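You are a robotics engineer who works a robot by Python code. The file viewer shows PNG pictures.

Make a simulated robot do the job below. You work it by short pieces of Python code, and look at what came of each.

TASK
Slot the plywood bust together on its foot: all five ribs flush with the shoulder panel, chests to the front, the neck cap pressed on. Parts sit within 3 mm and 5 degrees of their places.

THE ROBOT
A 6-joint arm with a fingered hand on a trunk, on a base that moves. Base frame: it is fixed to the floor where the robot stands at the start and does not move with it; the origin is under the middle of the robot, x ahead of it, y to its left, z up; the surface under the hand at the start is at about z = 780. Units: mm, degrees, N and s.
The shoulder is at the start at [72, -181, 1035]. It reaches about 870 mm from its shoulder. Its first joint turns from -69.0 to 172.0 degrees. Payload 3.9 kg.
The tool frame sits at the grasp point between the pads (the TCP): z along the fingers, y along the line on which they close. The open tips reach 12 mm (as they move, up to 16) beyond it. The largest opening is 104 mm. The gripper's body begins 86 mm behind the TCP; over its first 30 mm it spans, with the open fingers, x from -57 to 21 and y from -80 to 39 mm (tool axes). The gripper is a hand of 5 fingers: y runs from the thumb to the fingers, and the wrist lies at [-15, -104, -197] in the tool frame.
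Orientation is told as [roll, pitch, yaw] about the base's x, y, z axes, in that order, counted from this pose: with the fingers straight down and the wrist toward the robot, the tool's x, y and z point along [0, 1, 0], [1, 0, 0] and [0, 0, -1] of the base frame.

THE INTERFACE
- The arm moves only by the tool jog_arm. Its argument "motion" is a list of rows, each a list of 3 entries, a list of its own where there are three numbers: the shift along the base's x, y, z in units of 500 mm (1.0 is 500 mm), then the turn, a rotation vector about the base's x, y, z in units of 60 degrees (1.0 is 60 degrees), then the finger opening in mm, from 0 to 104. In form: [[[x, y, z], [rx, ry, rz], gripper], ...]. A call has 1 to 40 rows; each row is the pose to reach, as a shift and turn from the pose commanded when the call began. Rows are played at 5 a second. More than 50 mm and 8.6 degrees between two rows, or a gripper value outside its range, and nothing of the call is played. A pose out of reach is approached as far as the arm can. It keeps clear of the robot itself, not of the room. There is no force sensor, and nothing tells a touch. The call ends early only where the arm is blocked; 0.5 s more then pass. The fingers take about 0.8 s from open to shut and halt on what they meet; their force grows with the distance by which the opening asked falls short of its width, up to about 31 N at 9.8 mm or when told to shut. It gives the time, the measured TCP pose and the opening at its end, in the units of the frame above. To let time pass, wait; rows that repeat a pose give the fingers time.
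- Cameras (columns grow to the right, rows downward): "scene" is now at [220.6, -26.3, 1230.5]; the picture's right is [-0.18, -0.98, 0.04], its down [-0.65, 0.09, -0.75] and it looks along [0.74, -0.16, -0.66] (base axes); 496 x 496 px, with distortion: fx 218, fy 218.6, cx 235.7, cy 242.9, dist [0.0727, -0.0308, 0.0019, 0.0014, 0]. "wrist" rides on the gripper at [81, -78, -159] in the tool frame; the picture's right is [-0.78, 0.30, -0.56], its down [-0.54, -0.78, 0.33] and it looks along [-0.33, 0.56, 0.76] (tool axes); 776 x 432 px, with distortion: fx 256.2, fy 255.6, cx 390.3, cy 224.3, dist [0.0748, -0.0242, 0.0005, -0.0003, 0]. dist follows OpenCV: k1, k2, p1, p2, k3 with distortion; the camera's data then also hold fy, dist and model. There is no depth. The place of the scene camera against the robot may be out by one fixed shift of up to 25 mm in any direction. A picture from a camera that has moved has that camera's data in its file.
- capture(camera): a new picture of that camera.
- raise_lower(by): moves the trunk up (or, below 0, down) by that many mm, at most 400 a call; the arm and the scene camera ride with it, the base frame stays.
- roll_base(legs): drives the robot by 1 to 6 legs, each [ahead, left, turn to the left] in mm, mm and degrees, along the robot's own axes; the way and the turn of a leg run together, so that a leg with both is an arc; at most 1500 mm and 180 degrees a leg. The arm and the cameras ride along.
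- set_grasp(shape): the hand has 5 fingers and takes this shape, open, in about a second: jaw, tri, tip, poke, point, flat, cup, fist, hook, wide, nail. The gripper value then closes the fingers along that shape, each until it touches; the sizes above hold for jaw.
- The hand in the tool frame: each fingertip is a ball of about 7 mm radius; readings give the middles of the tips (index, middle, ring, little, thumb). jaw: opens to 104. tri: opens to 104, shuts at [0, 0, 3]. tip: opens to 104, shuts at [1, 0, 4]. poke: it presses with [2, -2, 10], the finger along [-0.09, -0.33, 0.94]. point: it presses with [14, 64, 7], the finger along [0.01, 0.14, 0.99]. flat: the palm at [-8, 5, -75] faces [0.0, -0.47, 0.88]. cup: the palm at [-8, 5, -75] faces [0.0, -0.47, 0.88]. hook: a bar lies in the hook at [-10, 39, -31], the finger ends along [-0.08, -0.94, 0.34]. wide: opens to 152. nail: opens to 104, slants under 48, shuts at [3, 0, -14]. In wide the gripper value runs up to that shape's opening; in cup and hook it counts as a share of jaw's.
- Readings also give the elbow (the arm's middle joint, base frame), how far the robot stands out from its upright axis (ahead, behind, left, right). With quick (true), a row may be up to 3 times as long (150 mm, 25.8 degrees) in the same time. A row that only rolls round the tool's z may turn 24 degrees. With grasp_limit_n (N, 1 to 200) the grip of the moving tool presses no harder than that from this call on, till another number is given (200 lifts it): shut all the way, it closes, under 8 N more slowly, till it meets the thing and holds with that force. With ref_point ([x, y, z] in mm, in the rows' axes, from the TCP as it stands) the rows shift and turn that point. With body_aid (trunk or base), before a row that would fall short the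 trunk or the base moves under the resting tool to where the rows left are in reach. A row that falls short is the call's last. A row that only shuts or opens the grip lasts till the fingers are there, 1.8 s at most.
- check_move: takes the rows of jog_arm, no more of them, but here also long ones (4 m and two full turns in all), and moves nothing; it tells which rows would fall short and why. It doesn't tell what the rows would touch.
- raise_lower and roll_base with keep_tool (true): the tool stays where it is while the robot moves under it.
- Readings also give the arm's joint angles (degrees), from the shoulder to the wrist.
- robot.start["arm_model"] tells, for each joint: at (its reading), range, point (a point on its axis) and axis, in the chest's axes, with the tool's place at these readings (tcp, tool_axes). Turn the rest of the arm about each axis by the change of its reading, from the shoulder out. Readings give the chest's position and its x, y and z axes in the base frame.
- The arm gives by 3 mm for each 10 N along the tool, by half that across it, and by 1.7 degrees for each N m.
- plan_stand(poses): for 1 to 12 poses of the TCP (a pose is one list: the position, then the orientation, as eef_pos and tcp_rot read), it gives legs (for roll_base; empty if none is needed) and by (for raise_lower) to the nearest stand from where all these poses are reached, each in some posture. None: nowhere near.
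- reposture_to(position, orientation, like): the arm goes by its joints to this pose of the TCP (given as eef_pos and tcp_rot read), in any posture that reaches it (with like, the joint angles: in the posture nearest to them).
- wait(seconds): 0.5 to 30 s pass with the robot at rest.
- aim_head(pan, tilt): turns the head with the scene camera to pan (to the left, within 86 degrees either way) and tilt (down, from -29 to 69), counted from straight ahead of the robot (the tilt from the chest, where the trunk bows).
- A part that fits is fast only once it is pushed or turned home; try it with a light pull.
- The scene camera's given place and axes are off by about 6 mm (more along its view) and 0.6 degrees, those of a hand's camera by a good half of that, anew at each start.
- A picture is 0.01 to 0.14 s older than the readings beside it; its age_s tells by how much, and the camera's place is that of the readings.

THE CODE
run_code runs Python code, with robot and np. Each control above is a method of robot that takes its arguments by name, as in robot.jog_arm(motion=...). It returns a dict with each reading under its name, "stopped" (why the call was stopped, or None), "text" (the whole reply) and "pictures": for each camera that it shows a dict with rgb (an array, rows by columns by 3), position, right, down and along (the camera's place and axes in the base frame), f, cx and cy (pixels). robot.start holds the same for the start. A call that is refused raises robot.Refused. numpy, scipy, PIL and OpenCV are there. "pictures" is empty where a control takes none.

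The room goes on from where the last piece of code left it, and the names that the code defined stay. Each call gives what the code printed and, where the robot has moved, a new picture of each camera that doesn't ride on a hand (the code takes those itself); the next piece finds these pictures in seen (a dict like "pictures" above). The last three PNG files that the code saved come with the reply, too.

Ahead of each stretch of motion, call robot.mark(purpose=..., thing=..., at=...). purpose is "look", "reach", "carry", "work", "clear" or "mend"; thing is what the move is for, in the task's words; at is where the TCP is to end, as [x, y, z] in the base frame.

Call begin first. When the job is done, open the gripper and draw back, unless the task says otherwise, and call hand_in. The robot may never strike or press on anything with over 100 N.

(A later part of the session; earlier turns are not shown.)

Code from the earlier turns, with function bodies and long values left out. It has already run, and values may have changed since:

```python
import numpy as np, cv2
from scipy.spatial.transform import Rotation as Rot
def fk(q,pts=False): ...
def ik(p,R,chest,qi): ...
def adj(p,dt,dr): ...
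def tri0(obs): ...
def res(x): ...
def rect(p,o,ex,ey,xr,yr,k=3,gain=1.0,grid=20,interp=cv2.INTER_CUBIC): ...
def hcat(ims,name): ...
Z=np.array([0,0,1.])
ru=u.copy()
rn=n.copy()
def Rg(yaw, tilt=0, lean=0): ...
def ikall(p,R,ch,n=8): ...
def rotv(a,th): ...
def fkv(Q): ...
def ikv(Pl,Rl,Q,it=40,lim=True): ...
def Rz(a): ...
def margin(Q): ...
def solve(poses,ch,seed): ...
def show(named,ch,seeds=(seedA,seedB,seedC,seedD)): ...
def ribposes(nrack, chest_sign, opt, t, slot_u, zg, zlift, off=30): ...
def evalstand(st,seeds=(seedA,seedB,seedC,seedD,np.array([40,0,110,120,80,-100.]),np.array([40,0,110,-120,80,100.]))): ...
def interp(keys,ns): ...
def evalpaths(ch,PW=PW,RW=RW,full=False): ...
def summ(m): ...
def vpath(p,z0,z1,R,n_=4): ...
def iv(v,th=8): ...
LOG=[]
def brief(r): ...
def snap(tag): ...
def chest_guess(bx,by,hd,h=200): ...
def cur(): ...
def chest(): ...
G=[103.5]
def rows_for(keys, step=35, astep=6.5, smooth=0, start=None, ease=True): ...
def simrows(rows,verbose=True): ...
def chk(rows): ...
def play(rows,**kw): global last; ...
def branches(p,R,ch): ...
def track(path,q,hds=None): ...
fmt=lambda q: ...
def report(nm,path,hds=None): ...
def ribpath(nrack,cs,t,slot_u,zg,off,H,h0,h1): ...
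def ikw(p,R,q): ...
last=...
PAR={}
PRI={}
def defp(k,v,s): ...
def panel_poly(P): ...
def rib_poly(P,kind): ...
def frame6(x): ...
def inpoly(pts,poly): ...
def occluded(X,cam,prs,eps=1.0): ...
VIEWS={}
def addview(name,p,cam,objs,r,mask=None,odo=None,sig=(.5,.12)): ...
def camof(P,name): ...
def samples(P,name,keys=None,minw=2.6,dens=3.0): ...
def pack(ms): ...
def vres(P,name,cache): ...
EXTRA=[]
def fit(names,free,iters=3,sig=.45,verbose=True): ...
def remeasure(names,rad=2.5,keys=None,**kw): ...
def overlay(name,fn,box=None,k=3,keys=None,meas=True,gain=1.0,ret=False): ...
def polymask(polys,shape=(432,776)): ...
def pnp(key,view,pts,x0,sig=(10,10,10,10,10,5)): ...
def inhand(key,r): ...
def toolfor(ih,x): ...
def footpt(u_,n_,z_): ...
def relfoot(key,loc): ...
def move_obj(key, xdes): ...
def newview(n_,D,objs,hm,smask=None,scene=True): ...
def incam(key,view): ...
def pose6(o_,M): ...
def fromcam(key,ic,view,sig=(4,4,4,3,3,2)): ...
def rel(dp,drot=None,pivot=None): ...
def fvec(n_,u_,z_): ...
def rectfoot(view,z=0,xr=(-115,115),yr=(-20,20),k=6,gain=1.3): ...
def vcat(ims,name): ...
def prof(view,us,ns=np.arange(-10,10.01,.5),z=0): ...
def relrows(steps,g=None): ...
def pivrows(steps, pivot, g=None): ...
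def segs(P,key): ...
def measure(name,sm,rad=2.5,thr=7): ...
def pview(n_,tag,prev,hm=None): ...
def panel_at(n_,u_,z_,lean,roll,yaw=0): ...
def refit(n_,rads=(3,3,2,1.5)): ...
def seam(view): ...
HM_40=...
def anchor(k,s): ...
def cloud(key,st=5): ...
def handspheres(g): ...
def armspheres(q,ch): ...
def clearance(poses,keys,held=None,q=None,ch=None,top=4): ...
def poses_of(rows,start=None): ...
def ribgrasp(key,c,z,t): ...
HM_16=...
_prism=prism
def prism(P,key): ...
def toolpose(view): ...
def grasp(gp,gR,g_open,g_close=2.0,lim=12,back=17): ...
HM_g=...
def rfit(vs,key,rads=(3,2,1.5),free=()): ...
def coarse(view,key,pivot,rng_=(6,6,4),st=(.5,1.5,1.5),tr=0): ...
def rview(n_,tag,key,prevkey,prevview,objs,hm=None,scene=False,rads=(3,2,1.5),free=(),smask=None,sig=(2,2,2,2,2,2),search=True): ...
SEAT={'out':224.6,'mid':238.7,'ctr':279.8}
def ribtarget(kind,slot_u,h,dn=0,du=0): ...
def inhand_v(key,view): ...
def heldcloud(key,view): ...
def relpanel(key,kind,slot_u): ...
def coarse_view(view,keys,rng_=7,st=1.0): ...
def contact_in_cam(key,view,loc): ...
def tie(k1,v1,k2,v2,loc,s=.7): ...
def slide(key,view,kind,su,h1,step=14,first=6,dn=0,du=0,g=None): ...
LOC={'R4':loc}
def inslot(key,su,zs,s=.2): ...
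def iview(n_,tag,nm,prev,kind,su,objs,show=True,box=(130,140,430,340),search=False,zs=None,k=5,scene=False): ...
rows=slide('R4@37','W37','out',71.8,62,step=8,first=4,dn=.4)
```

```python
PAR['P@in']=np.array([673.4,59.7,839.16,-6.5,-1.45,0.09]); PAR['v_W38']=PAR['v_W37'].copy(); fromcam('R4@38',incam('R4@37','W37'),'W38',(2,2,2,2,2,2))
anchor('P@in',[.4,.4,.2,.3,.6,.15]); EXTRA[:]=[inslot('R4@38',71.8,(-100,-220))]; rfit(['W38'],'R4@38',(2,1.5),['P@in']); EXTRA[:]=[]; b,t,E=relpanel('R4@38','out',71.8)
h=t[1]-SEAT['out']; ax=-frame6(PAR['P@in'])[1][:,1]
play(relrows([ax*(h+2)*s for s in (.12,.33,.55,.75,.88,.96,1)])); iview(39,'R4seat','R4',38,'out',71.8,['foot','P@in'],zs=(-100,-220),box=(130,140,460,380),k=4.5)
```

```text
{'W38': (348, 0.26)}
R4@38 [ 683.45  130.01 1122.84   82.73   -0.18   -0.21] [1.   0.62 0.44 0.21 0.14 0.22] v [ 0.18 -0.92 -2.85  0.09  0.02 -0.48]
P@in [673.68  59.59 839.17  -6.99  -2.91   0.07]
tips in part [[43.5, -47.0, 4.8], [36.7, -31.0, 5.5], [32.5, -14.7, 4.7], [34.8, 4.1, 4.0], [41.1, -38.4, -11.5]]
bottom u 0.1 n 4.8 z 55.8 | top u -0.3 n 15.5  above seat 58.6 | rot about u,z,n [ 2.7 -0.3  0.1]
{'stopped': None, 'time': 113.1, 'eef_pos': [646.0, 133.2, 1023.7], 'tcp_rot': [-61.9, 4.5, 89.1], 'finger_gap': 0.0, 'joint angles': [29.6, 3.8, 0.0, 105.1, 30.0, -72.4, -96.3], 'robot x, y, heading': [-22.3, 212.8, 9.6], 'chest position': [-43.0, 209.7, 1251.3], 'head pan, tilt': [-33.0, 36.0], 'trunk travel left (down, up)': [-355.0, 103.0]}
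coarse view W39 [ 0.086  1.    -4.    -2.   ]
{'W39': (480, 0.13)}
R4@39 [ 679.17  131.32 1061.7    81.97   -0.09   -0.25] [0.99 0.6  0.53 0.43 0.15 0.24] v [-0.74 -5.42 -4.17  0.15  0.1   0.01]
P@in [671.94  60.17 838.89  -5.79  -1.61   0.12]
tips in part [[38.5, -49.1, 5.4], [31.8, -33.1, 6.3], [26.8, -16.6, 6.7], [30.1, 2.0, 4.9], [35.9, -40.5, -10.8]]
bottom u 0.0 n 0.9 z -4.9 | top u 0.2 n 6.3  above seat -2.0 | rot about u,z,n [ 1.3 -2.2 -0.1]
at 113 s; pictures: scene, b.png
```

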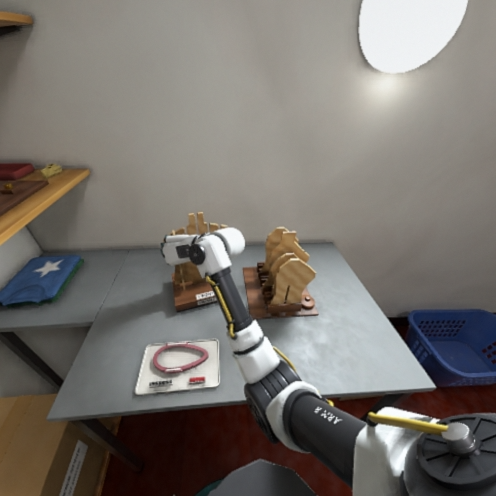

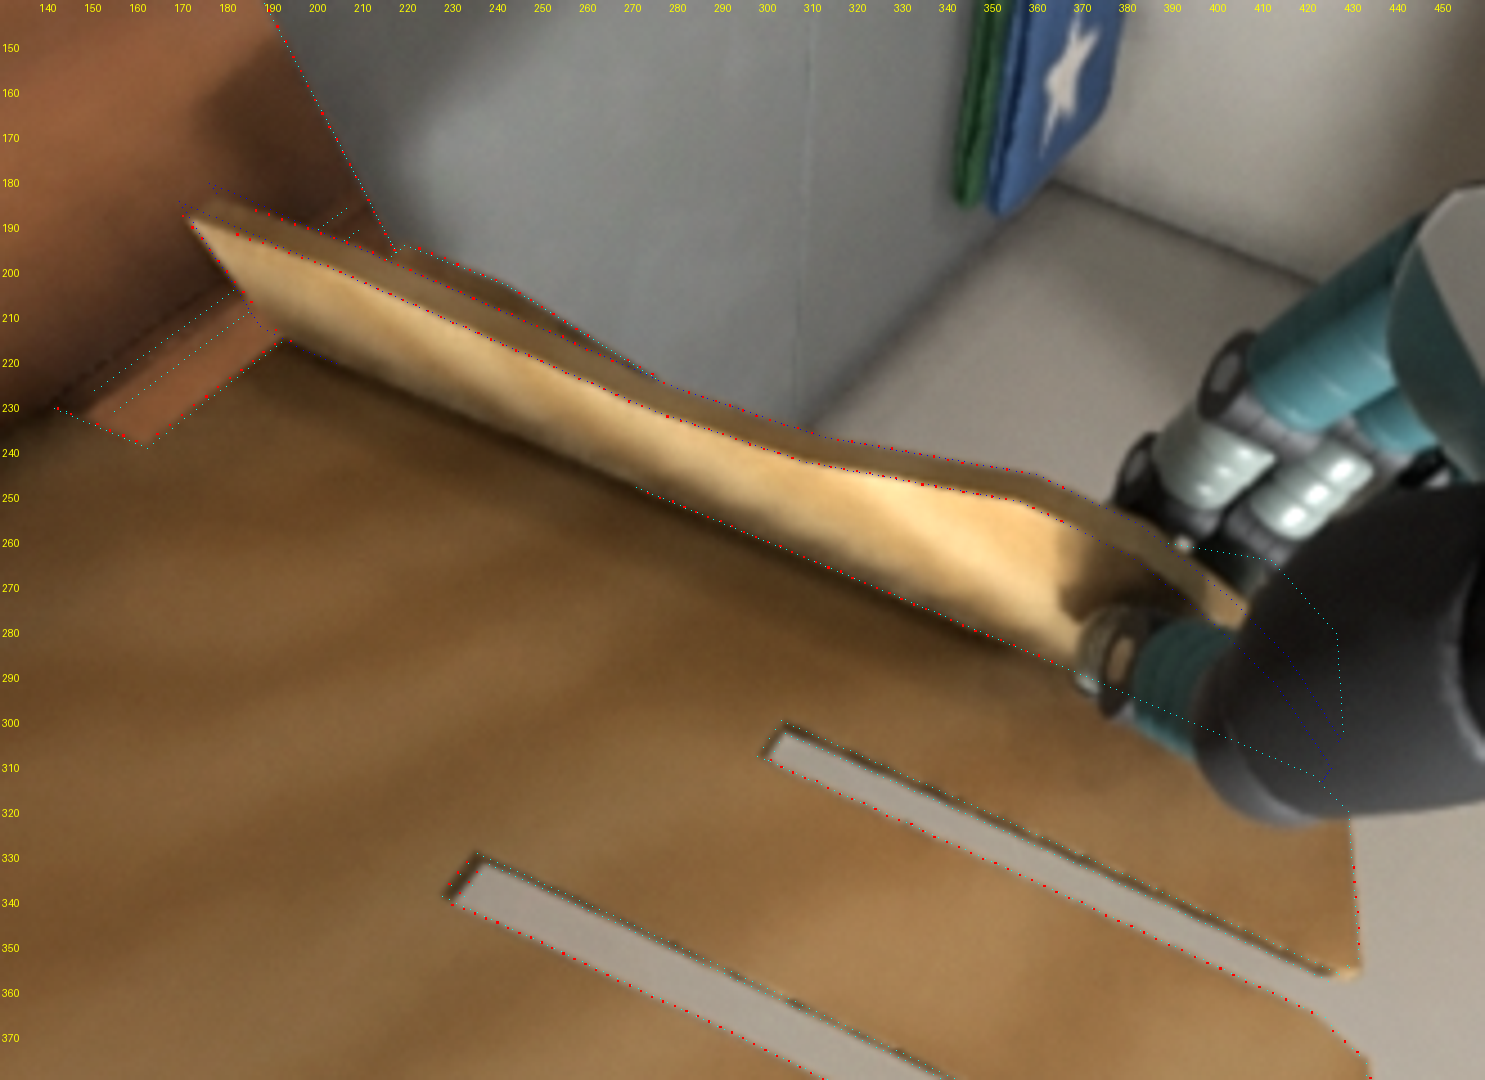

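```python
def panel_on_foot(P):
    o_,M=frame6(P['P@in']); F=P['foot']; v=Rz(F[2]).T@(o_+M@np.array([0,-30,0.])-np.r_[F[:2],F[3]])
    return np.r_[(v-[0,0,-10.3])/[.4,.4,.5],(P['P@in'][3]-F[2])/.35,P['P@in'][5]/.25]
def inslot2(key,su,zs,ns_,s=.2):
    def f(P):
        oP,MP=frame6(P['P@in']); o_,M=frame6(P[key])
        return np.array([((o_+M@np.array([0,z,0.])-oP)@MP[:,0]-su)/s for z in zs]+[((o_+M@np.array([0,z,0.])-oP)@MP[:,2])/.3 for z in ns_])
    return f
def lockpanel(v,rng_=8):
    v0=PAR['v_'+v].copy(); pr=PRI['v_'+v]; coarse_view(v,['P@in'],rng_,1.0 if rng_<=5 else 1.33)
    PRI['v_'+v]=(PAR['v_'+v].copy(),np.array([4,4,4,1.5,1.5,1.5])); ex=EXTRA[:]; EXTRA[:]=[]
    for rad in (3,2): remeasure([v],rad,keys=['P@in']); fit([v],['v_'+v],2,verbose=False)
    ic=incam('P@in',v); PAR['v_'+v]=v0; PRI['v_'+v]=pr; fromcam('P@in',ic,v,(5,5,5,2,2,2)); EXTRA[:]=ex
def iview(n_,tag,nm,prev,kind,su,objs,show=True,box=(130,140,430,340),search=False,zs=(),ns_=(),k=5,D=None,tiesig=1.5):
    key='%s@%d'%(nm,n_); D=D or snap(tag); v='W%d'%n_; newview(n_,D,list(objs)+[key],HM_g,scene=False); PRI['v_'+v]=(np.zeros(6),np.array([1.2]*3+[.2]*3))
    ic=incam('%s@%d'%(nm,prev),'W%d'%prev); PAR['v_'+v]=PAR['v_W%d'%prev].clip(-1,1)*[1,1,1,.2,.2,.2]; fromcam(key,ic,v,(3,3,3,2,2,2))
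    lockpanel(v)
    if search: coarse(v,key,cur()[0]+cur()[1][:,2]*3)
    anchor('foot',[.5,.5,.2,.15]); EXTRA[:]=[panel_on_foot,tie('%s@%d'%(nm,prev),'W%d'%prev,key,v,LOC[nm],tiesig)]+([inslot2(key,su,zs,ns_)] if len(zs) else [])
    rfit([v],key,(2.5,2,1.5),['P@in','foot']); EXTRA[:]=[]
    out=relpanel(key,kind,su)
    if show: overlay(v,'b.png',box,k,gain=1.1)
    return out
D39=LOG[-1]
PAR['P@in']=np.array([673.4,59.7,839.16,-6.5,-1.,0.09]); PAR['foot']=np.array([674.15,59.96,819.27,0])[[0,1,3,2]]+[0,0,-6.32,0]
iview(39,'','R4',37,'out',71.8,['foot','P@in'],zs=(-100,-220),ns_=(-150,-220),show=False,D=D39)
play(relrows([ax*2,ax*4])); iview(40,'R4seat2','R4',39,'out',71.8,['foot','P@in'],zs=(-100,-220),ns_=(-150,-220),show=False)
hcat([overlay(v,'',(140,170,290,270),5.2,gain=1.3,ret=True,meas=False) for v in ('W39','W40')],'b.png')
```

```text
coarse view W39 [ 0.109 -1.35  -2.68  -1.35 ]
{'W39': (484, 0.15)}
R4@39 [ 678.47  130.53 1064.88   84.28   -0.2    -0.85] [0.89 0.7  0.46 0.22 0.14 0.2 ] v [-1.35 -1.65 -1.01 -0.03  0.11 -0.14]
P@in [674.33  59.5  839.18  -6.05  -0.95   0.11]
foot [674.44  59.92  -6.27 819.3 ]
tips in part [[33.7, -51.9, 7.3], [26.7, -35.9, 7.9], [21.5, -19.5, 8.1], [24.6, -0.8, 6.5], [31.6, -43.3, -9.0]]
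bottom u 0.1 n -0.0 z -2.0 | top u -0.3 n 0.4  above seat 1.0 | rot about u,z,n [0.1 0.3 0.1]
{'stopped': None, 'time': 113.9, 'eef_pos': [645.8, 134.2, 1023.8], 'tcp_rot': [-62.2, 4.4, 89.0], 'finger_gap': 0.0, 'joint angles': [29.5, 3.8, 0.0, 104.6, 30.1, -71.6, -96.7], 'robot x, y, heading': [-22.4, 212.8, 9.6], 'chest position': [-44.6, 208.5, 1251.5], 'head pan, tilt': [-33.0, 36.0], 'trunk travel left (down, up)': [-355.0, 103.0]}
coarse view W40 [ 0.107 -0.02  -0.02  -1.35 ]
{'W40': (478, 0.13)}
R4@40 [ 680.2   131.94 1064.41   84.61    0.11   -0.71] [0.9  0.7  0.46 0.22 0.14 0.2 ] v [-0.6  -0.64 -1.51 -0.05  0.01 -0.1 ]
P@in [674.9   59.8  839.29  -6.44  -0.82  -0.19]
foot [674.71  60.01  -6.36 819.31]
tips in part [[36.6, -48.4, 5.8], [28.4, -33.9, 7.1], [23.4, -17.4, 7.1], [26.7, 1.3, 5.4], [32.1, -41.3, -9.2]]
bottom u 0.1 n -0.0 z -2.2 | top u -0.3 n 0.4  above seat 0.8 | rot about u,z,n [0.1 1.  0.1]
at 114 s; pictures: scene, b.png
```

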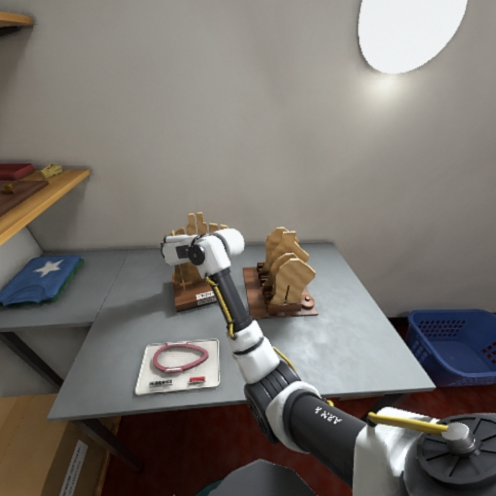

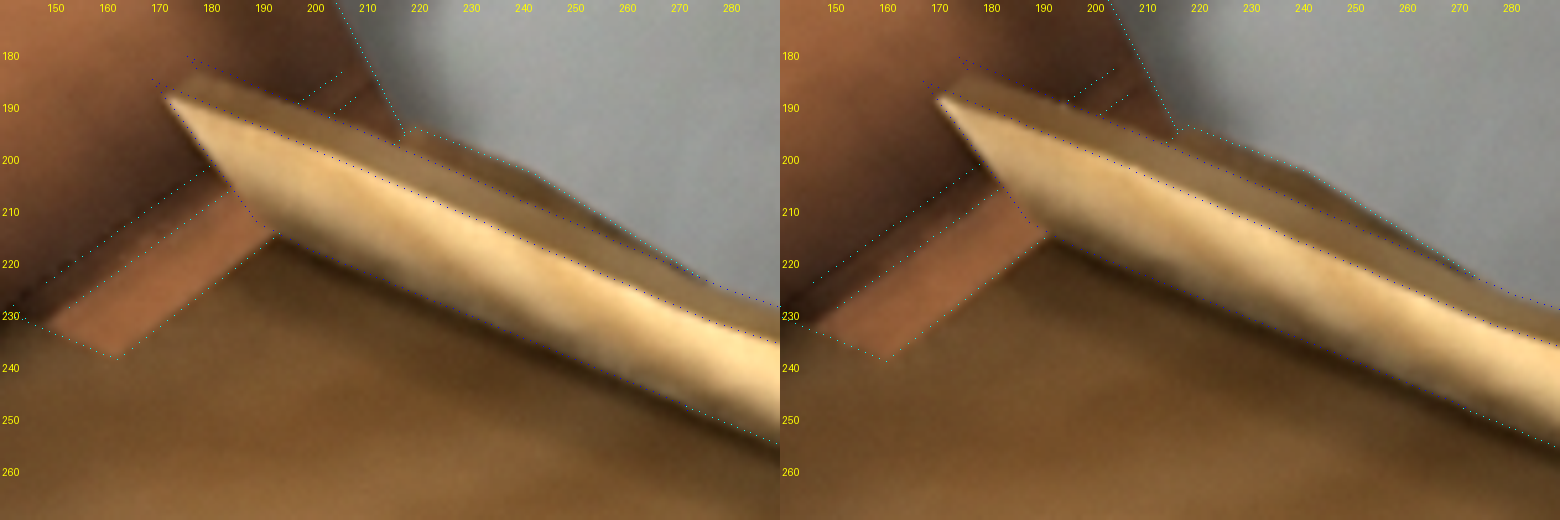

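```python
SEAT['out']=225.5
defp('R4@in',PAR['R4@40'],[1,1,1,1,1,1])
RK=['R1@rack','R2@rack','R3@rack','R5@rack']
p,R=cur(); gp,gR=ribgrasp('R2@rack',35,-41,-60); pre=gp-gR[:,2]*42
rel0=relrows([-ax*3],g=2)+relrows([-ax*3.5],g=24)
G[0]=24
mid=(p-R[:,2]*60+pre)/2+np.array([-25,0,25])
rows=rows_for([(p-R[:,2]*55,R,24),(mid,Rg(32,-60),20),(pre-gR[:,2]*25,Rg(-16,-60),16),(pre,gR,16)],step=34,astep=7,smooth=1)
rows=[[list(np.array(r[0])-ax*3.5/500),r[1],r[2]] for r in rows]; G[0]=2
clearance(poses_of(rows)[1:],['P@in','R4@in']+RK)
if chk(rel0+rows):
    robot.mark(purpose='clear',thing='small rib (rear)',at=list(map(float,p-R[:,2]*55)))
    play(rel0+rows[:3]); D41=snap('relR4')
    newview(41,D41,['foot','P@in','R4@in'],HM_40,scene=False); overlay('W41','b.png',(100,100,480,400),4,meas=False,gain=1.2)
```

```text
joint margin 9 [('R2@rack', (22.9, 'index', 18)), ('R3@rack', (23.0, 'middle', 18)), ('R4@in', (23.7, 'index', 0)), ('R1@rack', (29.0, 'thumb', 18))] q [ 29.   3.  84. -61. -88.  -6.]
rows 22 min margin 9.3 max dq 7.8 err 0.0 end [ 29.   3.  84. -61. -88.  -6.]
would fall short: row 10, 11, 12, 13, 14, 15, 16, 17, 18, 19, 20, 21, 22 (row 10: the arm would meet the robot's body; short by 17.0 mm and 7.0 degrees; another posture of the arm reaches the last pose; with body_aid the robot looks for a place from which the rows are in reach)
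at 114 s; pictures: scene
```

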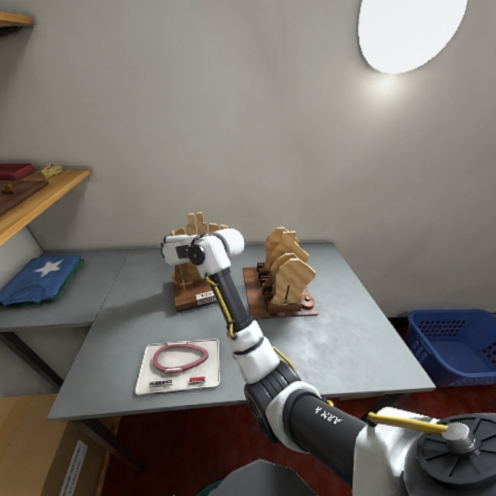

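```python
for m1,y1,m2,y2 in [((565,20,1060),70,(530,-80,1035),20),((570,0,1070),65,(535,-90,1040),15),((560,40,1060),80,(525,-70,1040),30)]:
    G[0]=24
    rows=rows_for([(p-R[:,2]*55,R,24),(np.array(m1,float),Rg(y1,-60),20),(np.array(m2,float),Rg(y2,-60),18),(pre-gR[:,2]*12,Rg(-16,-60),16),(pre,gR,16)],step=34,astep=7,smooth=1)
    rows=[[list(np.array(r[0])-ax*3.5/500),r[1],r[2]] for r in rows]; G[0]=2
    clearance(poses_of(rows)[1:],['P@in','R4@in']+RK); print(simrows(rows,False)[:,:2].round(0).T); 
    if chk(rel0+rows): break
```

```text
joint margin 17 [('R2@rack', (22.9, 'index', 18)), ('R3@rack', (23.0, 'middle', 18)), ('R4@in', (23.7, 'index', 0)), ('R1@rack', (29.0, 'thumb', 18))] q [ 29.   3.  84. -61. -88.  -6.]
[[29. 27. 24. 22. 19. 17. 16. 16. 16. 16. 17. 17. 18. 19. 21. 23. 25. 27. 29. 29.]
 [ 4.  4.  6. 10. 15. 18. 17. 13. 10.  7.  5.  4.  3.  2.  1.  1.  1.  1.  2.  3.]]
rows 22 min margin 16.8 max dq 8.7 err 0.0 end [ 29.   3.  84. -61. -88.  -6.]
every row is in reach
at 114 s; pictures: scene
```

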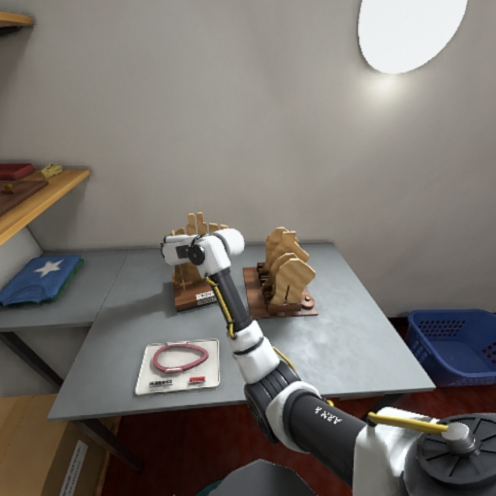

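```python
def rebase(rows,k):
    d0=np.array(rows[k-1][0]); R0_=Rot.from_rotvec(np.radians(np.array(rows[k-1][1])*60))
    return [[list(map(float,np.array(d)-d0)),list(map(float,(Rot.from_rotvec(np.radians(np.array(rv)*60))*R0_.inv()).as_rotvec(degrees=True)/60)),g] for d,rv,g in rows[k:]]
allrows=[[list(map(float,r[0])),r[1],r[2]] for r in rel0+rows]
robot.mark(purpose='clear',thing='small rib (rear)',at=list(map(float,p-R[:,2]*55)))
play(allrows[:5]); D41=snap('relR4'); print(last['fingertips'])
newview(41,D41,['foot','P@in','R4@in'],HM_40,scene=False); overlay('W41','b.png',(100,100,480,400),4,meas=False,gain=1.2)
rest=rebase(allrows,5)
```

```text
{'stopped': None, 'time': 116.2, 'eef_pos': [589.9, 110.3, 1051.4], 'tcp_rot': [-61.7, 3.7, 85.0], 'finger_gap': 22.9, 'joint angles': [23.9, 4.9, 0.0, 120.0, 26.3, -78.8, -87.8], 'robot x, y, heading': [-22.4, 212.8, 9.6], 'chest position': [-43.0, 208.0, 1252.0], 'head pan, tilt': [-33.0, 36.0], 'trunk travel left (down, up)': [-355.0, 103.0]}
[[6.3, 18.5, 3.7], [-11.1, 17.7, 3.6], [-28.8, 20.2, 0.4], [-42.1, 20.9, -12.0], [0.4, -19.0, 3.0]]
at 116 s; pictures: scene, b.png
```

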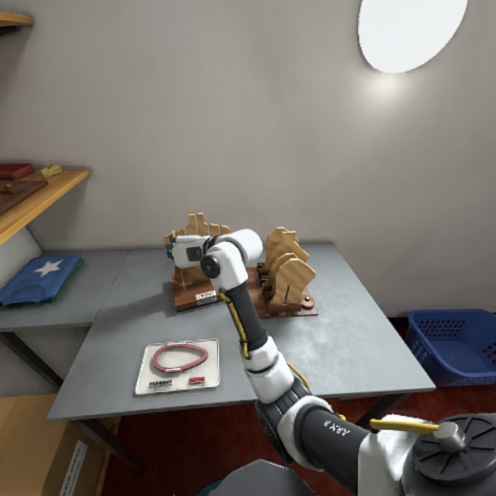

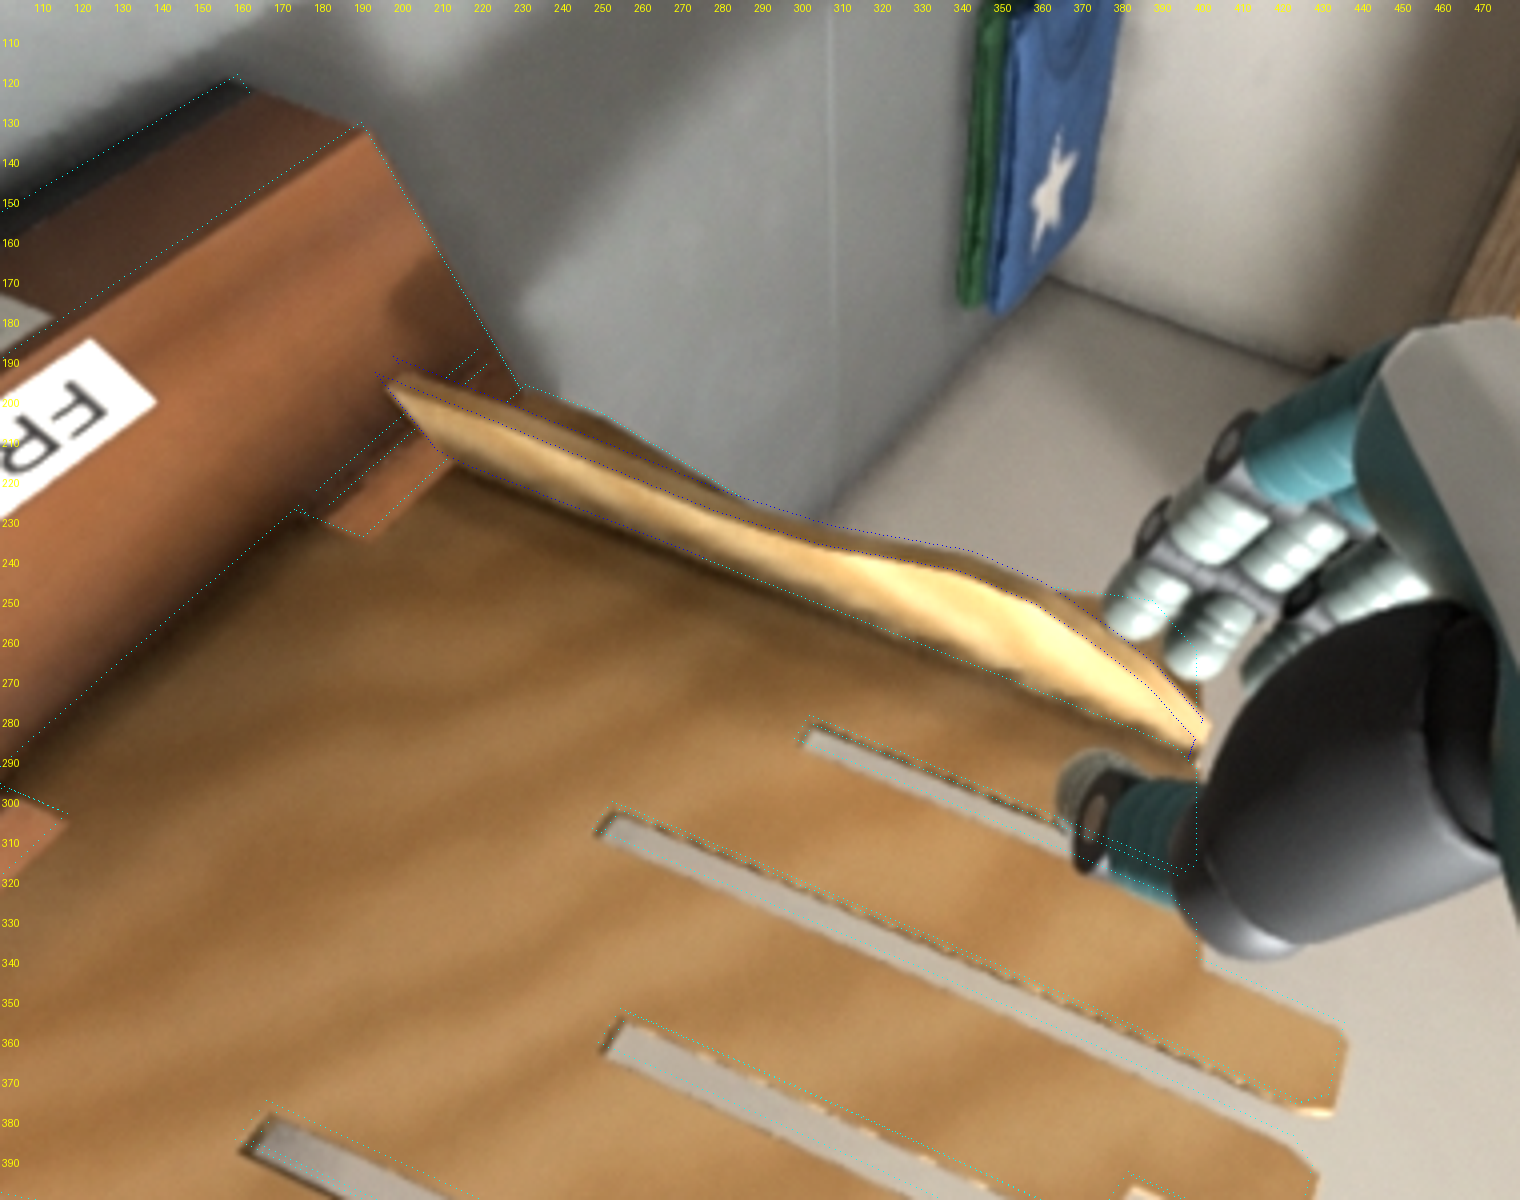

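```python
SEATED={}
def prism(P,key):
    if key in SEATED:
        kind,su=SEATED[key]; oP,MP=frame6(P['P@in']); M=np.c_[-MP[:,2],MP[:,1],MP[:,0]]
        return rib_poly(P,kind),oP+MP@np.array([su,SEAT[kind]+P[key][0],0]),M,P['th'][0]
    return _prism(P,key)
SEATED['A4@seat']=('out',71.8); defp('A4@seat',[0],[3])
BUST=['foot','P@in','A4@seat']
def bustfit(v,extra_free=()):
    PRI['v_'+v]=(np.zeros(6),np.array([1.2]*3+[.2]*3)); lockpanel(v); anchor('foot',[.5,.5,.2,.15]); EXTRA[:]=[panel_on_foot]
    for rad in (2.5,2,1.5):
        remeasure([v],rad); fit([v],['P@in','foot','v_'+v]+list(extra_free),2,verbose=rad<2)
    EXTRA[:]=[]; print('P',PAR['P@in'].round(2),'foot',PAR['foot'].round(2),'v',PAR['v_'+v].round(2),{k:PAR[k].round(2) for k in extra_free})
VIEWS['W41']['objs']=BUST; bustfit('W41',['A4@seat'])
robot.mark(purpose='reach',thing='small rib (front)',at=list(map(float,gp)))
play(rest); D42=snap('preR2'); newview(42,D42,['rack']+RK,HM_16,scene=False)
def rackfit(v,keys):
    PRI['v_'+v]=(np.zeros(6),np.array([1.2]*3+[.2]*3))
    for k in keys: anchor(k,[1,.7,.2,.5,.7,.15])
    for rad in (3,2,1.5):
        remeasure([v],rad); fit([v],list(keys)+['v_'+v],2,verbose=rad<2)
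    for k in keys: print(k,PAR[k].round(2))
    print('v',PAR['v_'+v].round(2),'tool',(toolpose(v)[0]-cur()[0]).round(1))
rackfit('W42',RK); overlay('W42','b.png',(100,100,560,432),3.3,meas=False)
gp,gR=ribgrasp('R2@rack',35,-41,-60); print(gR.T@(gp-toolpose('W42')[0]),gR.T@(gp-cur()[0]))
```

```text
coarse view W41 [ 0.107 -0.02  -2.68  -0.02 ]
{'W41': (656, 0.26)}
P [676.3   59.39 840.6   -5.59  -1.09  -0.45] foot [674.5   59.84  -6.57 819.32] v [-0.19 -0.36  1.51 -0.32  0.04  0.41] {'A4@seat': array([0.26])}
{'stopped': None, 'time': 120.0, 'eef_pos': [525.6, -120.1, 990.6], 'tcp_rot': [-59.7, 0.4, -18.8], 'finger_gap': 14.7, 'joint angles': [29.1, 2.8, 0.0, 84.1, -60.6, -87.9, -5.7], 'robot x, y, heading': [-22.3, 212.8, 9.6], 'chest position': [-42.6, 208.3, 1252.1], 'head pan, tilt': [-33.0, 36.0], 'trunk travel left (down, up)': [-355.0, 103.0]}
{'W42': (673, 0.13)}
R1@rack [ 463.6  -171.99 1026.07  160.92    0.12    0.45]
R2@rack [ 500.9  -186.1  1012.8   -18.87   -0.17   -0.02]
R3@rack [ 538.4  -197.8  1066.59  160.75    0.21    0.09]
R5@rack [ 618.61 -223.29 1025.64  161.26   -1.75   -0.34]
v [-0.33 -0.45  0.76 -0.06  0.03 -0.13] tool [ 0.6 -0.6 -0.7]
[-1.91395905 -2.69766786 39.45639571] [-1.43312391 -1.90021904 40.11582548]
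at 120 s; pictures: scene, b.png
```

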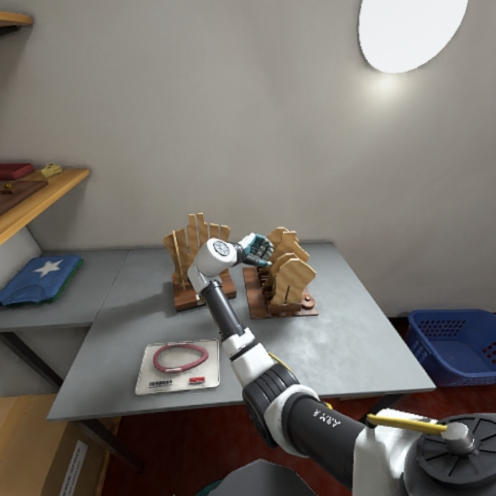

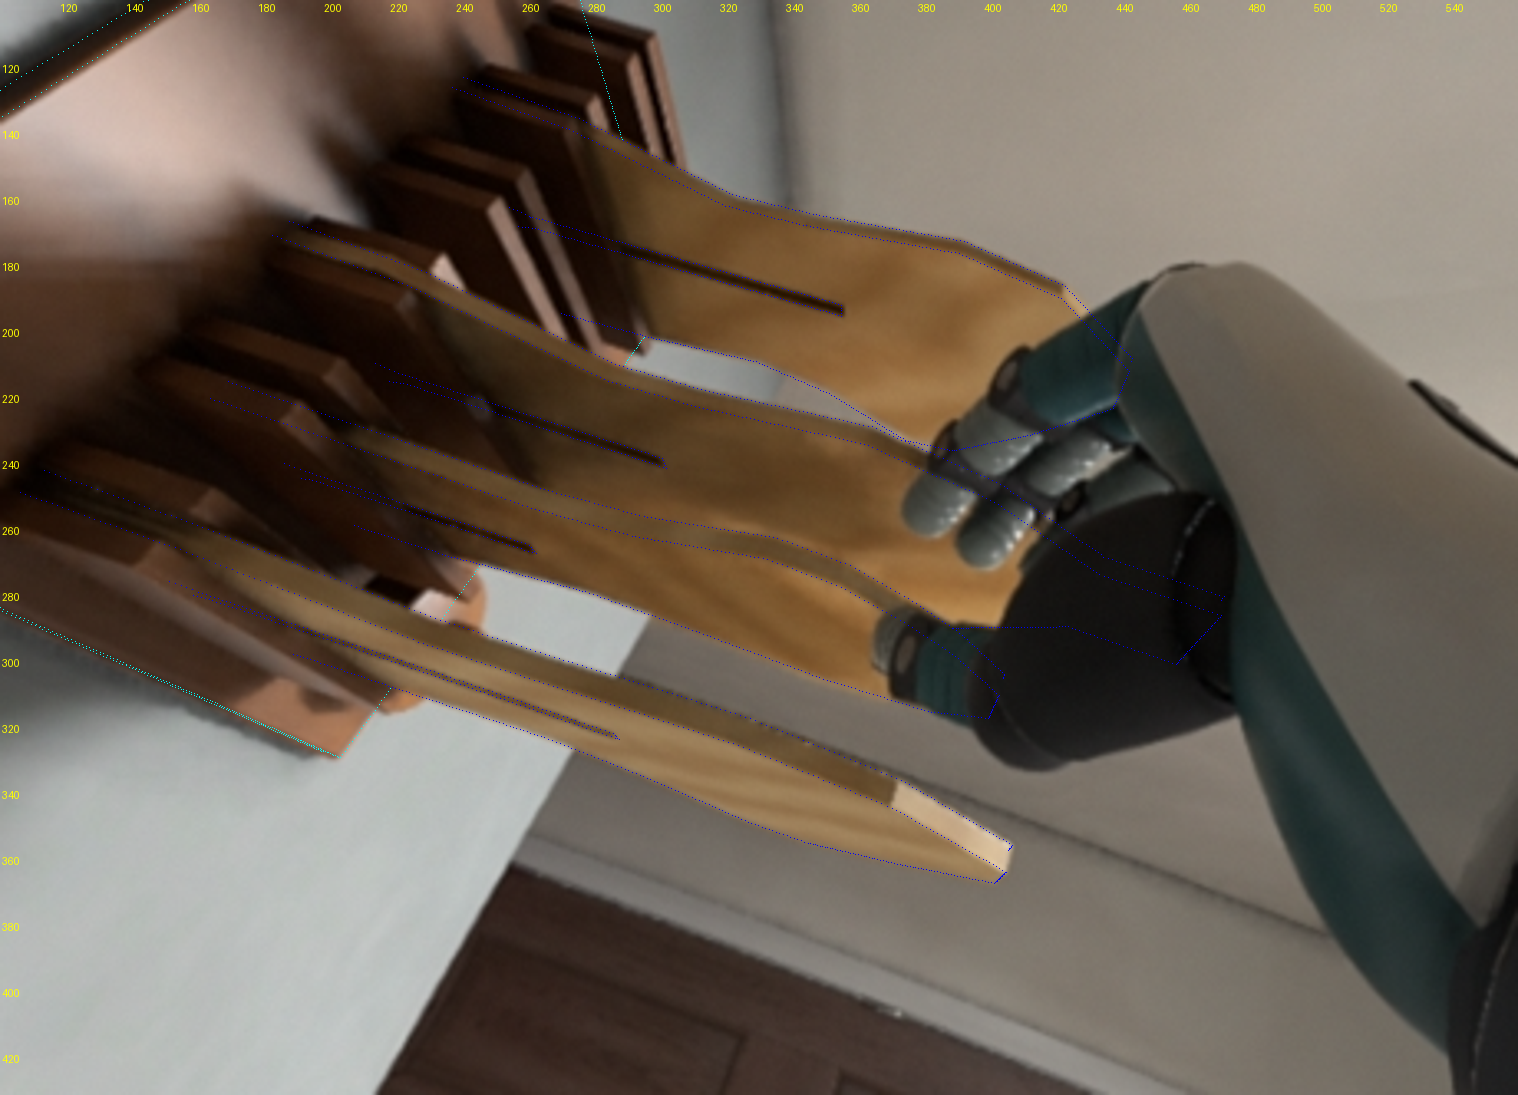

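```python
off=toolpose('W42')[0]-cur()[0]
if grasp(gp-off-gR[:,1]*.5,gR,16):
    D43=snap('gripR2'); RK=['R1@rack','R3@rack','R5@rack']
    defp('R2@43',PAR['R2@rack'],[2,1,.3,1,1,.2]); newview(43,D43,['rack']+RK+['R2@43'],HM_g,scene=False); PRI['v_W43']=(np.zeros(6),np.array([1.2]*3+[.2]*3))
    rfit(['W43'],'R2@43',(3,2,1.5))
    robot.mark(purpose='carry',thing='small rib (front)',at=list(map(float,footpt(-72,-35,205))))
    p,R=cur(); play(rows_for([(p+Z*70,R,2)],step=20)); print(last['fingertips'])
    D44=snap('liftR2'); newview(44,D44,['rack']+RK+['R2@44'],HM_g,scene=False); PRI['v_W44']=(np.zeros(6),np.array([1.2]*3+[.2]*3))
    fromcam('R2@44',incam('R2@43','W43'),'W44',(2,2,2,2,2,2)); coarse('W44','R2@44',cur()[0]+cur()[1][:,2]*3,(8,9,3))
    LOC['R2']=np.array([32,-45,0.]); EXTRA[:]=[tie('R2@43','W43','R2@44','W44',LOC['R2'],.7)]; rfit(['W44'],'R2@44',(3,2,1.5)); EXTRA[:]=[]
    overlay('W44','b.png',(120,120,470,400),4.2,gain=1.2)
```

```text
{'stopped': None, 'time': 120.8, 'eef_pos': [513.9, -140.0, 982.8], 'tcp_rot': [-60.2, 0.0, -18.9], 'finger_gap': 14.7, 'joint angles': [26.1, 5.2, 0.0, 86.4, -58.7, -87.3, -5.1], 'robot x, y, heading': [-22.4, 212.8, 9.6], 'chest position': [-42.9, 207.9, 1252.1], 'head pan, tilt': [-33.0, 36.0], 'trunk travel left (down, up)': [-355.0, 103.0]}
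left [ 2.6  1.4 16. ]
{'stopped': None, 'time': 122.9, 'eef_pos': [510.8, -149.4, 971.3], 'tcp_rot': [-59.8, 0.2, -18.7], 'finger_gap': 0.5, 'joint angles': [24.4, 6.9, 0.0, 86.8, -56.6, -86.7, -3.9], 'robot x, y, heading': [-22.4, 212.8, 9.5], 'chest position': [-43.0, 208.2, 1252.1], 'head pan, tilt': [-33.0, 36.0], 'trunk travel left (down, up)': [-355.0, 103.0]}
[[6.4, 7.4, 4.3], [-10.7, 8.6, 3.8], [-27.3, 6.8, 0.7], [-42.8, 3.7, -12.1], [0.0, -8.3, 3.1]] [-2.4  1.3  1.7]
{'W43': (727, 0.23)}
R2@43 [ 496.61 -185.52 1012.69  -19.33   -1.41    0.19] [0.14 0.75 0.27 0.12 0.1  0.18] v [-0.66  0.03  0.46  0.   -0.04 -0.11]
tips in part [[37.8, -50.0, 7.7], [29.6, -35.0, 9.3], [24.0, -19.0, 8.0], [27.3, 0.9, 5.4], [35.4, -43.5, -7.8]]
{'stopped': None, 'time': 124.5, 'eef_pos': [511.3, -149.3, 1041.5], 'tcp_rot': [-59.7, 0.1, -18.8], 'finger_gap': 0.8, 'joint angles': [30.6, 7.5, 0.0, 92.0, -56.0, -92.4, -13.6], 'robot x, y, heading': [-22.3, 212.8, 9.6], 'chest position': [-42.5, 208.0, 1252.1], 'head pan, tilt': [-33.0, 36.0], 'trunk travel left (down, up)': [-355.0, 103.0]}
[[5.8, 8.4, 3.5], [-9.9, 8.3, 3.8], [-26.9, 5.9, 0.1], [-42.8, 3.7, -12.1], [1.6, -7.1, 3.0]]
coarse [ 0.068 -5.5   -7.5    1.5  ]
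{'W44': (782, 0.24)}
R2@44 [ 491.15 -183.03 1081.69  -26.43   -6.24    1.36] [0.1  0.64 0.39 0.09 0.08 0.14] v [-0.24  0.32  0.58 -0.05  0.1  -0.17]
tips in part [[38.4, -49.5, 6.1], [30.6, -36.1, 8.6], [25.3, -19.4, 8.8], [27.9, 0.6, 8.4], [34.8, -43.9, -8.5]]
at 125 s; pictures: scene, b.png
```

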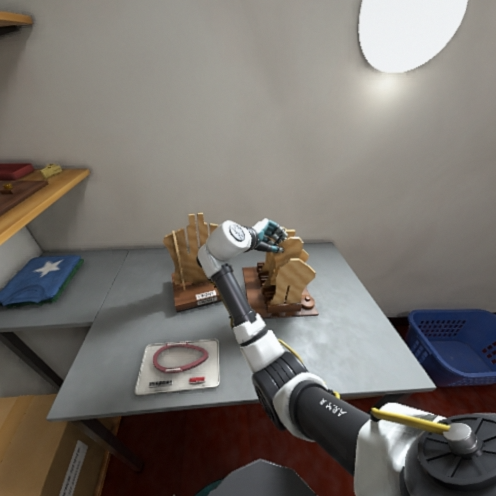

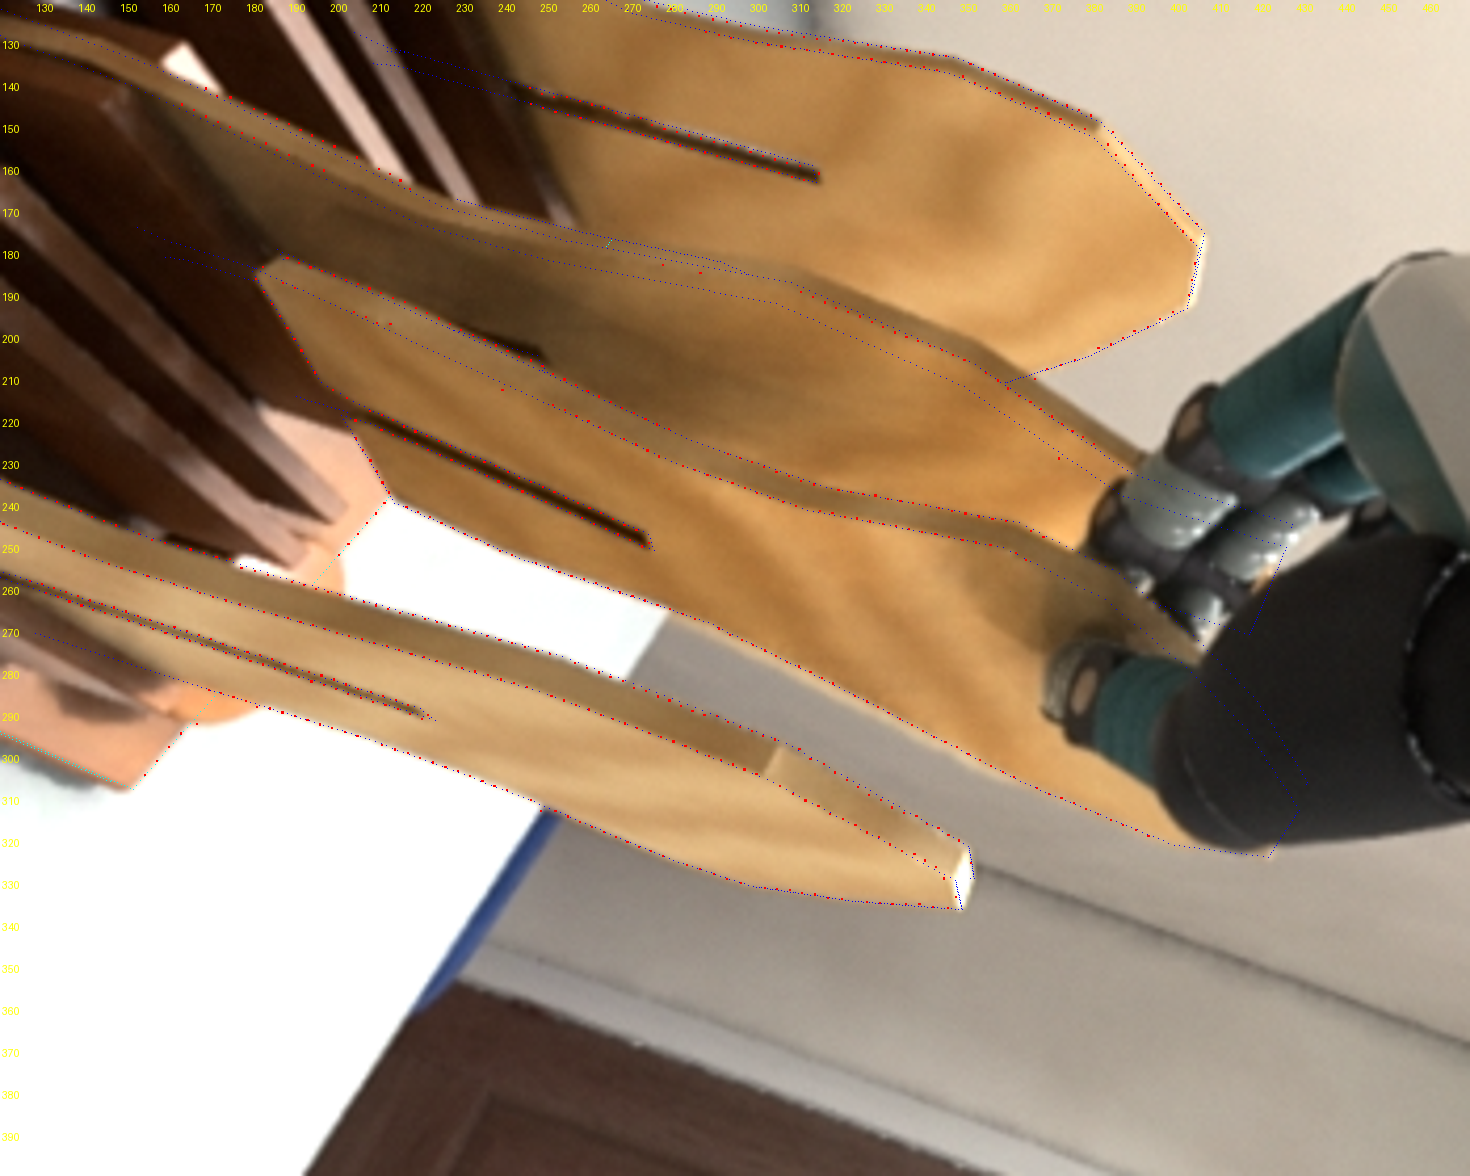

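```python
PAR['P@in']=np.array([674.3,59.8,839.2,-6.4,-1.3,0.])
ih=inhand_v('R2@44','W44'); HC=heldcloud('R2@44','W44'); o4=PAR['R2@44'].copy()
hov=toolfor(ih,ribtarget('out',-71.8,242))
k1=toolfor(ih,np.r_[o4[:3]+Z*70+ru*40+rn*6,-20,-1,0])
k2=toolfor(ih,np.r_[o4[:2]+(ru*112+rn*14)[:2],1235,-10,0,0])
k3=toolfor(ih,np.r_[footpt(-100,-55,0)[:2],1312,42,0,0])
rows=rows_for([k1+(2,),k2+(2,),k3+(2,),hov+(2,)],step=30,astep=6.5,smooth=1.2)
clearance(poses_of(rows)[1:],['P@in','A4@seat']+RK,held=HC); ok=chk(rows)
```

```text
joint margin 7 [('P@in', (12.5, 'held', 21)), ('R3@rack', (26.0, 'held', 0)), ('R1@rack', (30.4, 'held', 0)), ('R5@rack', (104.1, 'held', 7))] q [ 55.  37. 108.  62. -92. -79.]
rows 23 min margin 6.9 max dq 11.7 err 0.0 end [ 55.  37. 108.  62. -92. -79.]
every row is in reach
at 125 s; pictures: scene
```

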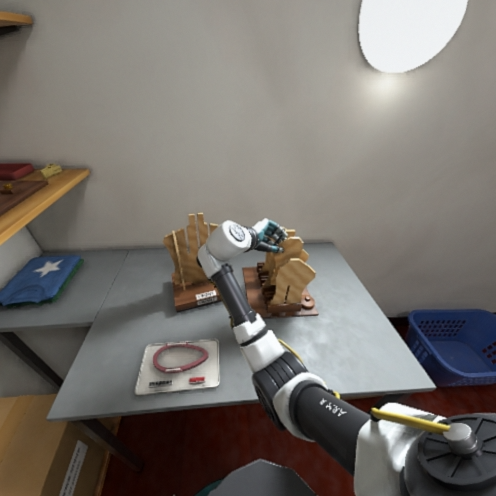

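```python
import inspect
print(cur(), G, len(rows))
print(rows[-1])
```

```text
(array([ 511.3, -149.3, 1041.5]), array([[ 0.16116543,  0.94664782, -0.27907635],
       [ 0.47809633, -0.3222652 , -0.81704898],
       [-0.86339424, -0.00174533, -0.50452686]])) [2.0] 23
[[0.21586877089196913, 0.28318383572820977, 0.4447961446173552], [-0.10007914628060502, 0.08301585954745856, 1.83136746117651], 2.000000000000001]
at 125 s; pictures: none, as the robot has not moved
```

```python
robot.mark(purpose='carry',thing='small rib',at=[round(float(x)) for x in cur()[0]+np.array(rows[-1][0])*500])
play(rows)
iview(45,'hovR2','R2',44,'out',-71.8,BUST,search=True,box=(100,100,500,380),k=3)
```

```text
{'stopped': None, 'time': 129.6, 'eef_pos': [619.3, -7.9, 1263.6], 'tcp_rot': [-61.3, 5.9, 91.1], 'finger_gap': 0.7, 'joint angles': [54.9, 36.1, 0.0, 108.2, 62.1, -92.2, -78.2], 'robot x, y, heading': [-22.4, 212.8, 9.5], 'chest position': [-41.8, 206.6, 1252.6], 'head pan, tilt': [-33.0, 36.0], 'trunk travel left (down, up)': [-355.0, 103.0]}
coarse view W45 [ 0.106 -0.02  -2.68   1.31 ]
coarse [0.078 0.5   0.    0.5  ]
{'W45': (1005, 0.27)}
R2@45 [ 659.55   -8.78 1303.82   84.37   -0.12   -0.17] [1.24 0.95 0.68 0.18 0.13 0.19] v [-0.73 -0.73  1.47 -0.17 -0.07 -0.01]
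P@in [674.85  58.86 838.83  -6.21  -1.03  -0.26]
foot [674.34  59.64  -6.7  819.34]
tips in part [[40.5, -48.9, 6.1], [32.5, -34.8, 6.5], [27.9, -18.9, 7.1], [30.8, 1.4, 7.9], [36.5, -42.6, -9.1]]
bottom u 2.3 n -2.9 z 237.2 | top u 0.8 n 0.5  above seat 239.2 | rot about u,z,n [0.9 0.6 0.4]
at 130 s; pictures: scene, b.png
```

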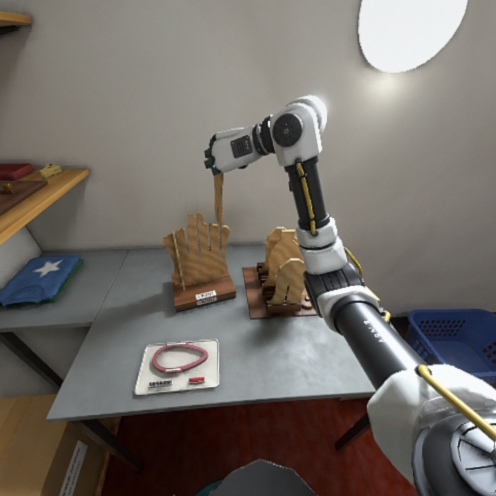

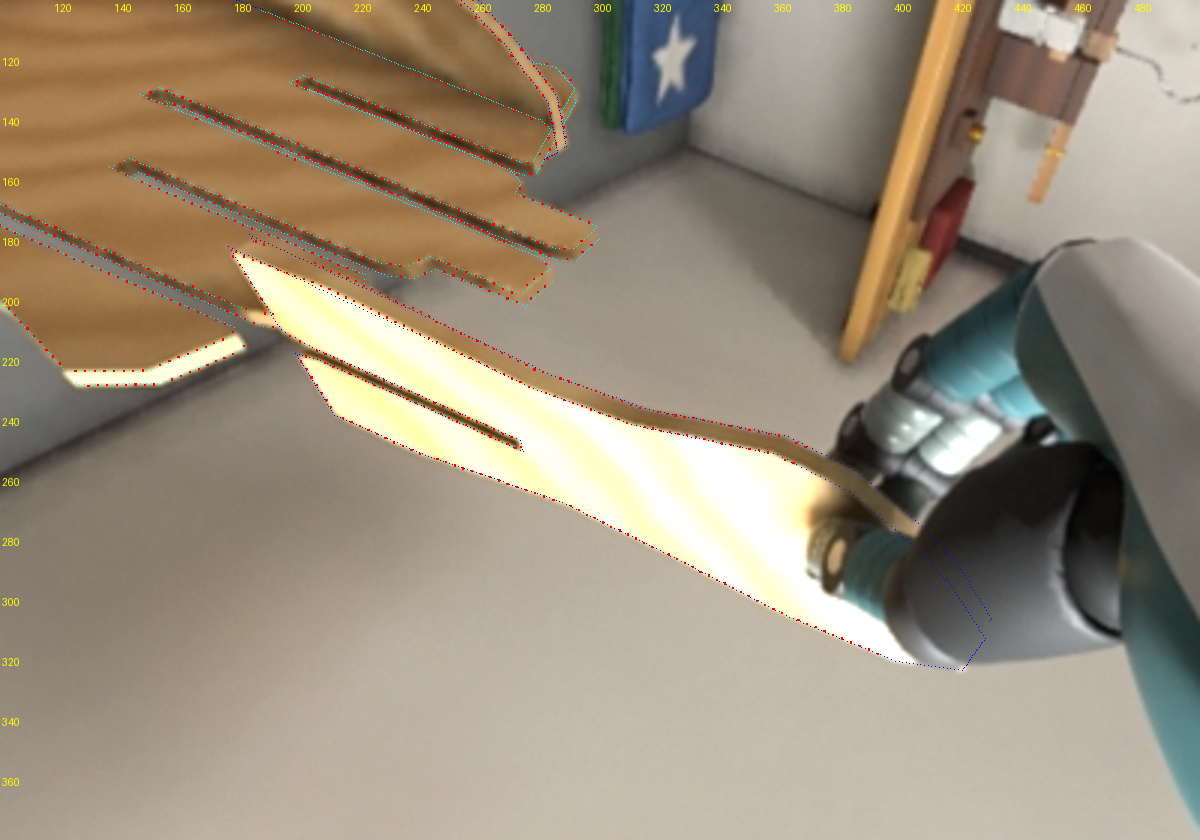

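```python
rows=slide('R2@45','W45','out',-71.8,195,step=12,first=5)
chk(rows); play(rows)
iview(46,'inR2','R2',45,'out',-71.8,BUST,box=(100,100,500,380),k=3)
```

```text
bottom u 2.3 n -2.9 z 237.2 | top u 0.8 n 0.5  above seat 239.2 | rot about u,z,n [0.9 0.6 0.4]
rows 7 min margin 24.3 max dq 1.8 err 0.0 end [ 46.  39. 111.  62. -84. -80.]
every row is in reach
{'stopped': None, 'time': 131.5, 'eef_pos': [619.3, -10.2, 1219.1], 'tcp_rot': [-62.2, 6.6, 90.5], 'finger_gap': 0.7, 'joint angles': [46.1, 38.6, 0.0, 111.4, 61.7, -84.9, -79.6], 'robot x, y, heading': [-22.3, 212.8, 9.6], 'chest position': [-41.9, 206.8, 1252.6], 'head pan, tilt': [-33.0, 36.0], 'trunk travel left (down, up)': [-355.0, 103.0]}
coarse view W46 [ 0.11 -1.35 -0.02 -0.02]
{'W46': (1022, 0.27)}
R2@46 [ 661.67   -7.26 1258.32   84.28    0.7    -0.74] [1.28 0.89 0.66 0.18 0.15 0.22] v [-2.45 -1.56  1.93 -0.54 -0.14  0.32]
P@in [673.41  59.52 838.87  -6.17  -1.04  -0.58]
foot [674.17  59.41  -7.23 819.39]
tips in part [[43.0, -49.6, 4.0], [35.2, -35.5, 4.3], [30.8, -19.5, 4.9], [33.8, 0.8, 5.7], [39.1, -43.2, -11.3]]
bottom u -0.5 n 1.9 z 191.2 | top u -0.1 n 3.1  above seat 193.3 | rot about u,z,n [ 0.3  0.4 -0.1]
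at 132 s; pictures: scene, b.png
```

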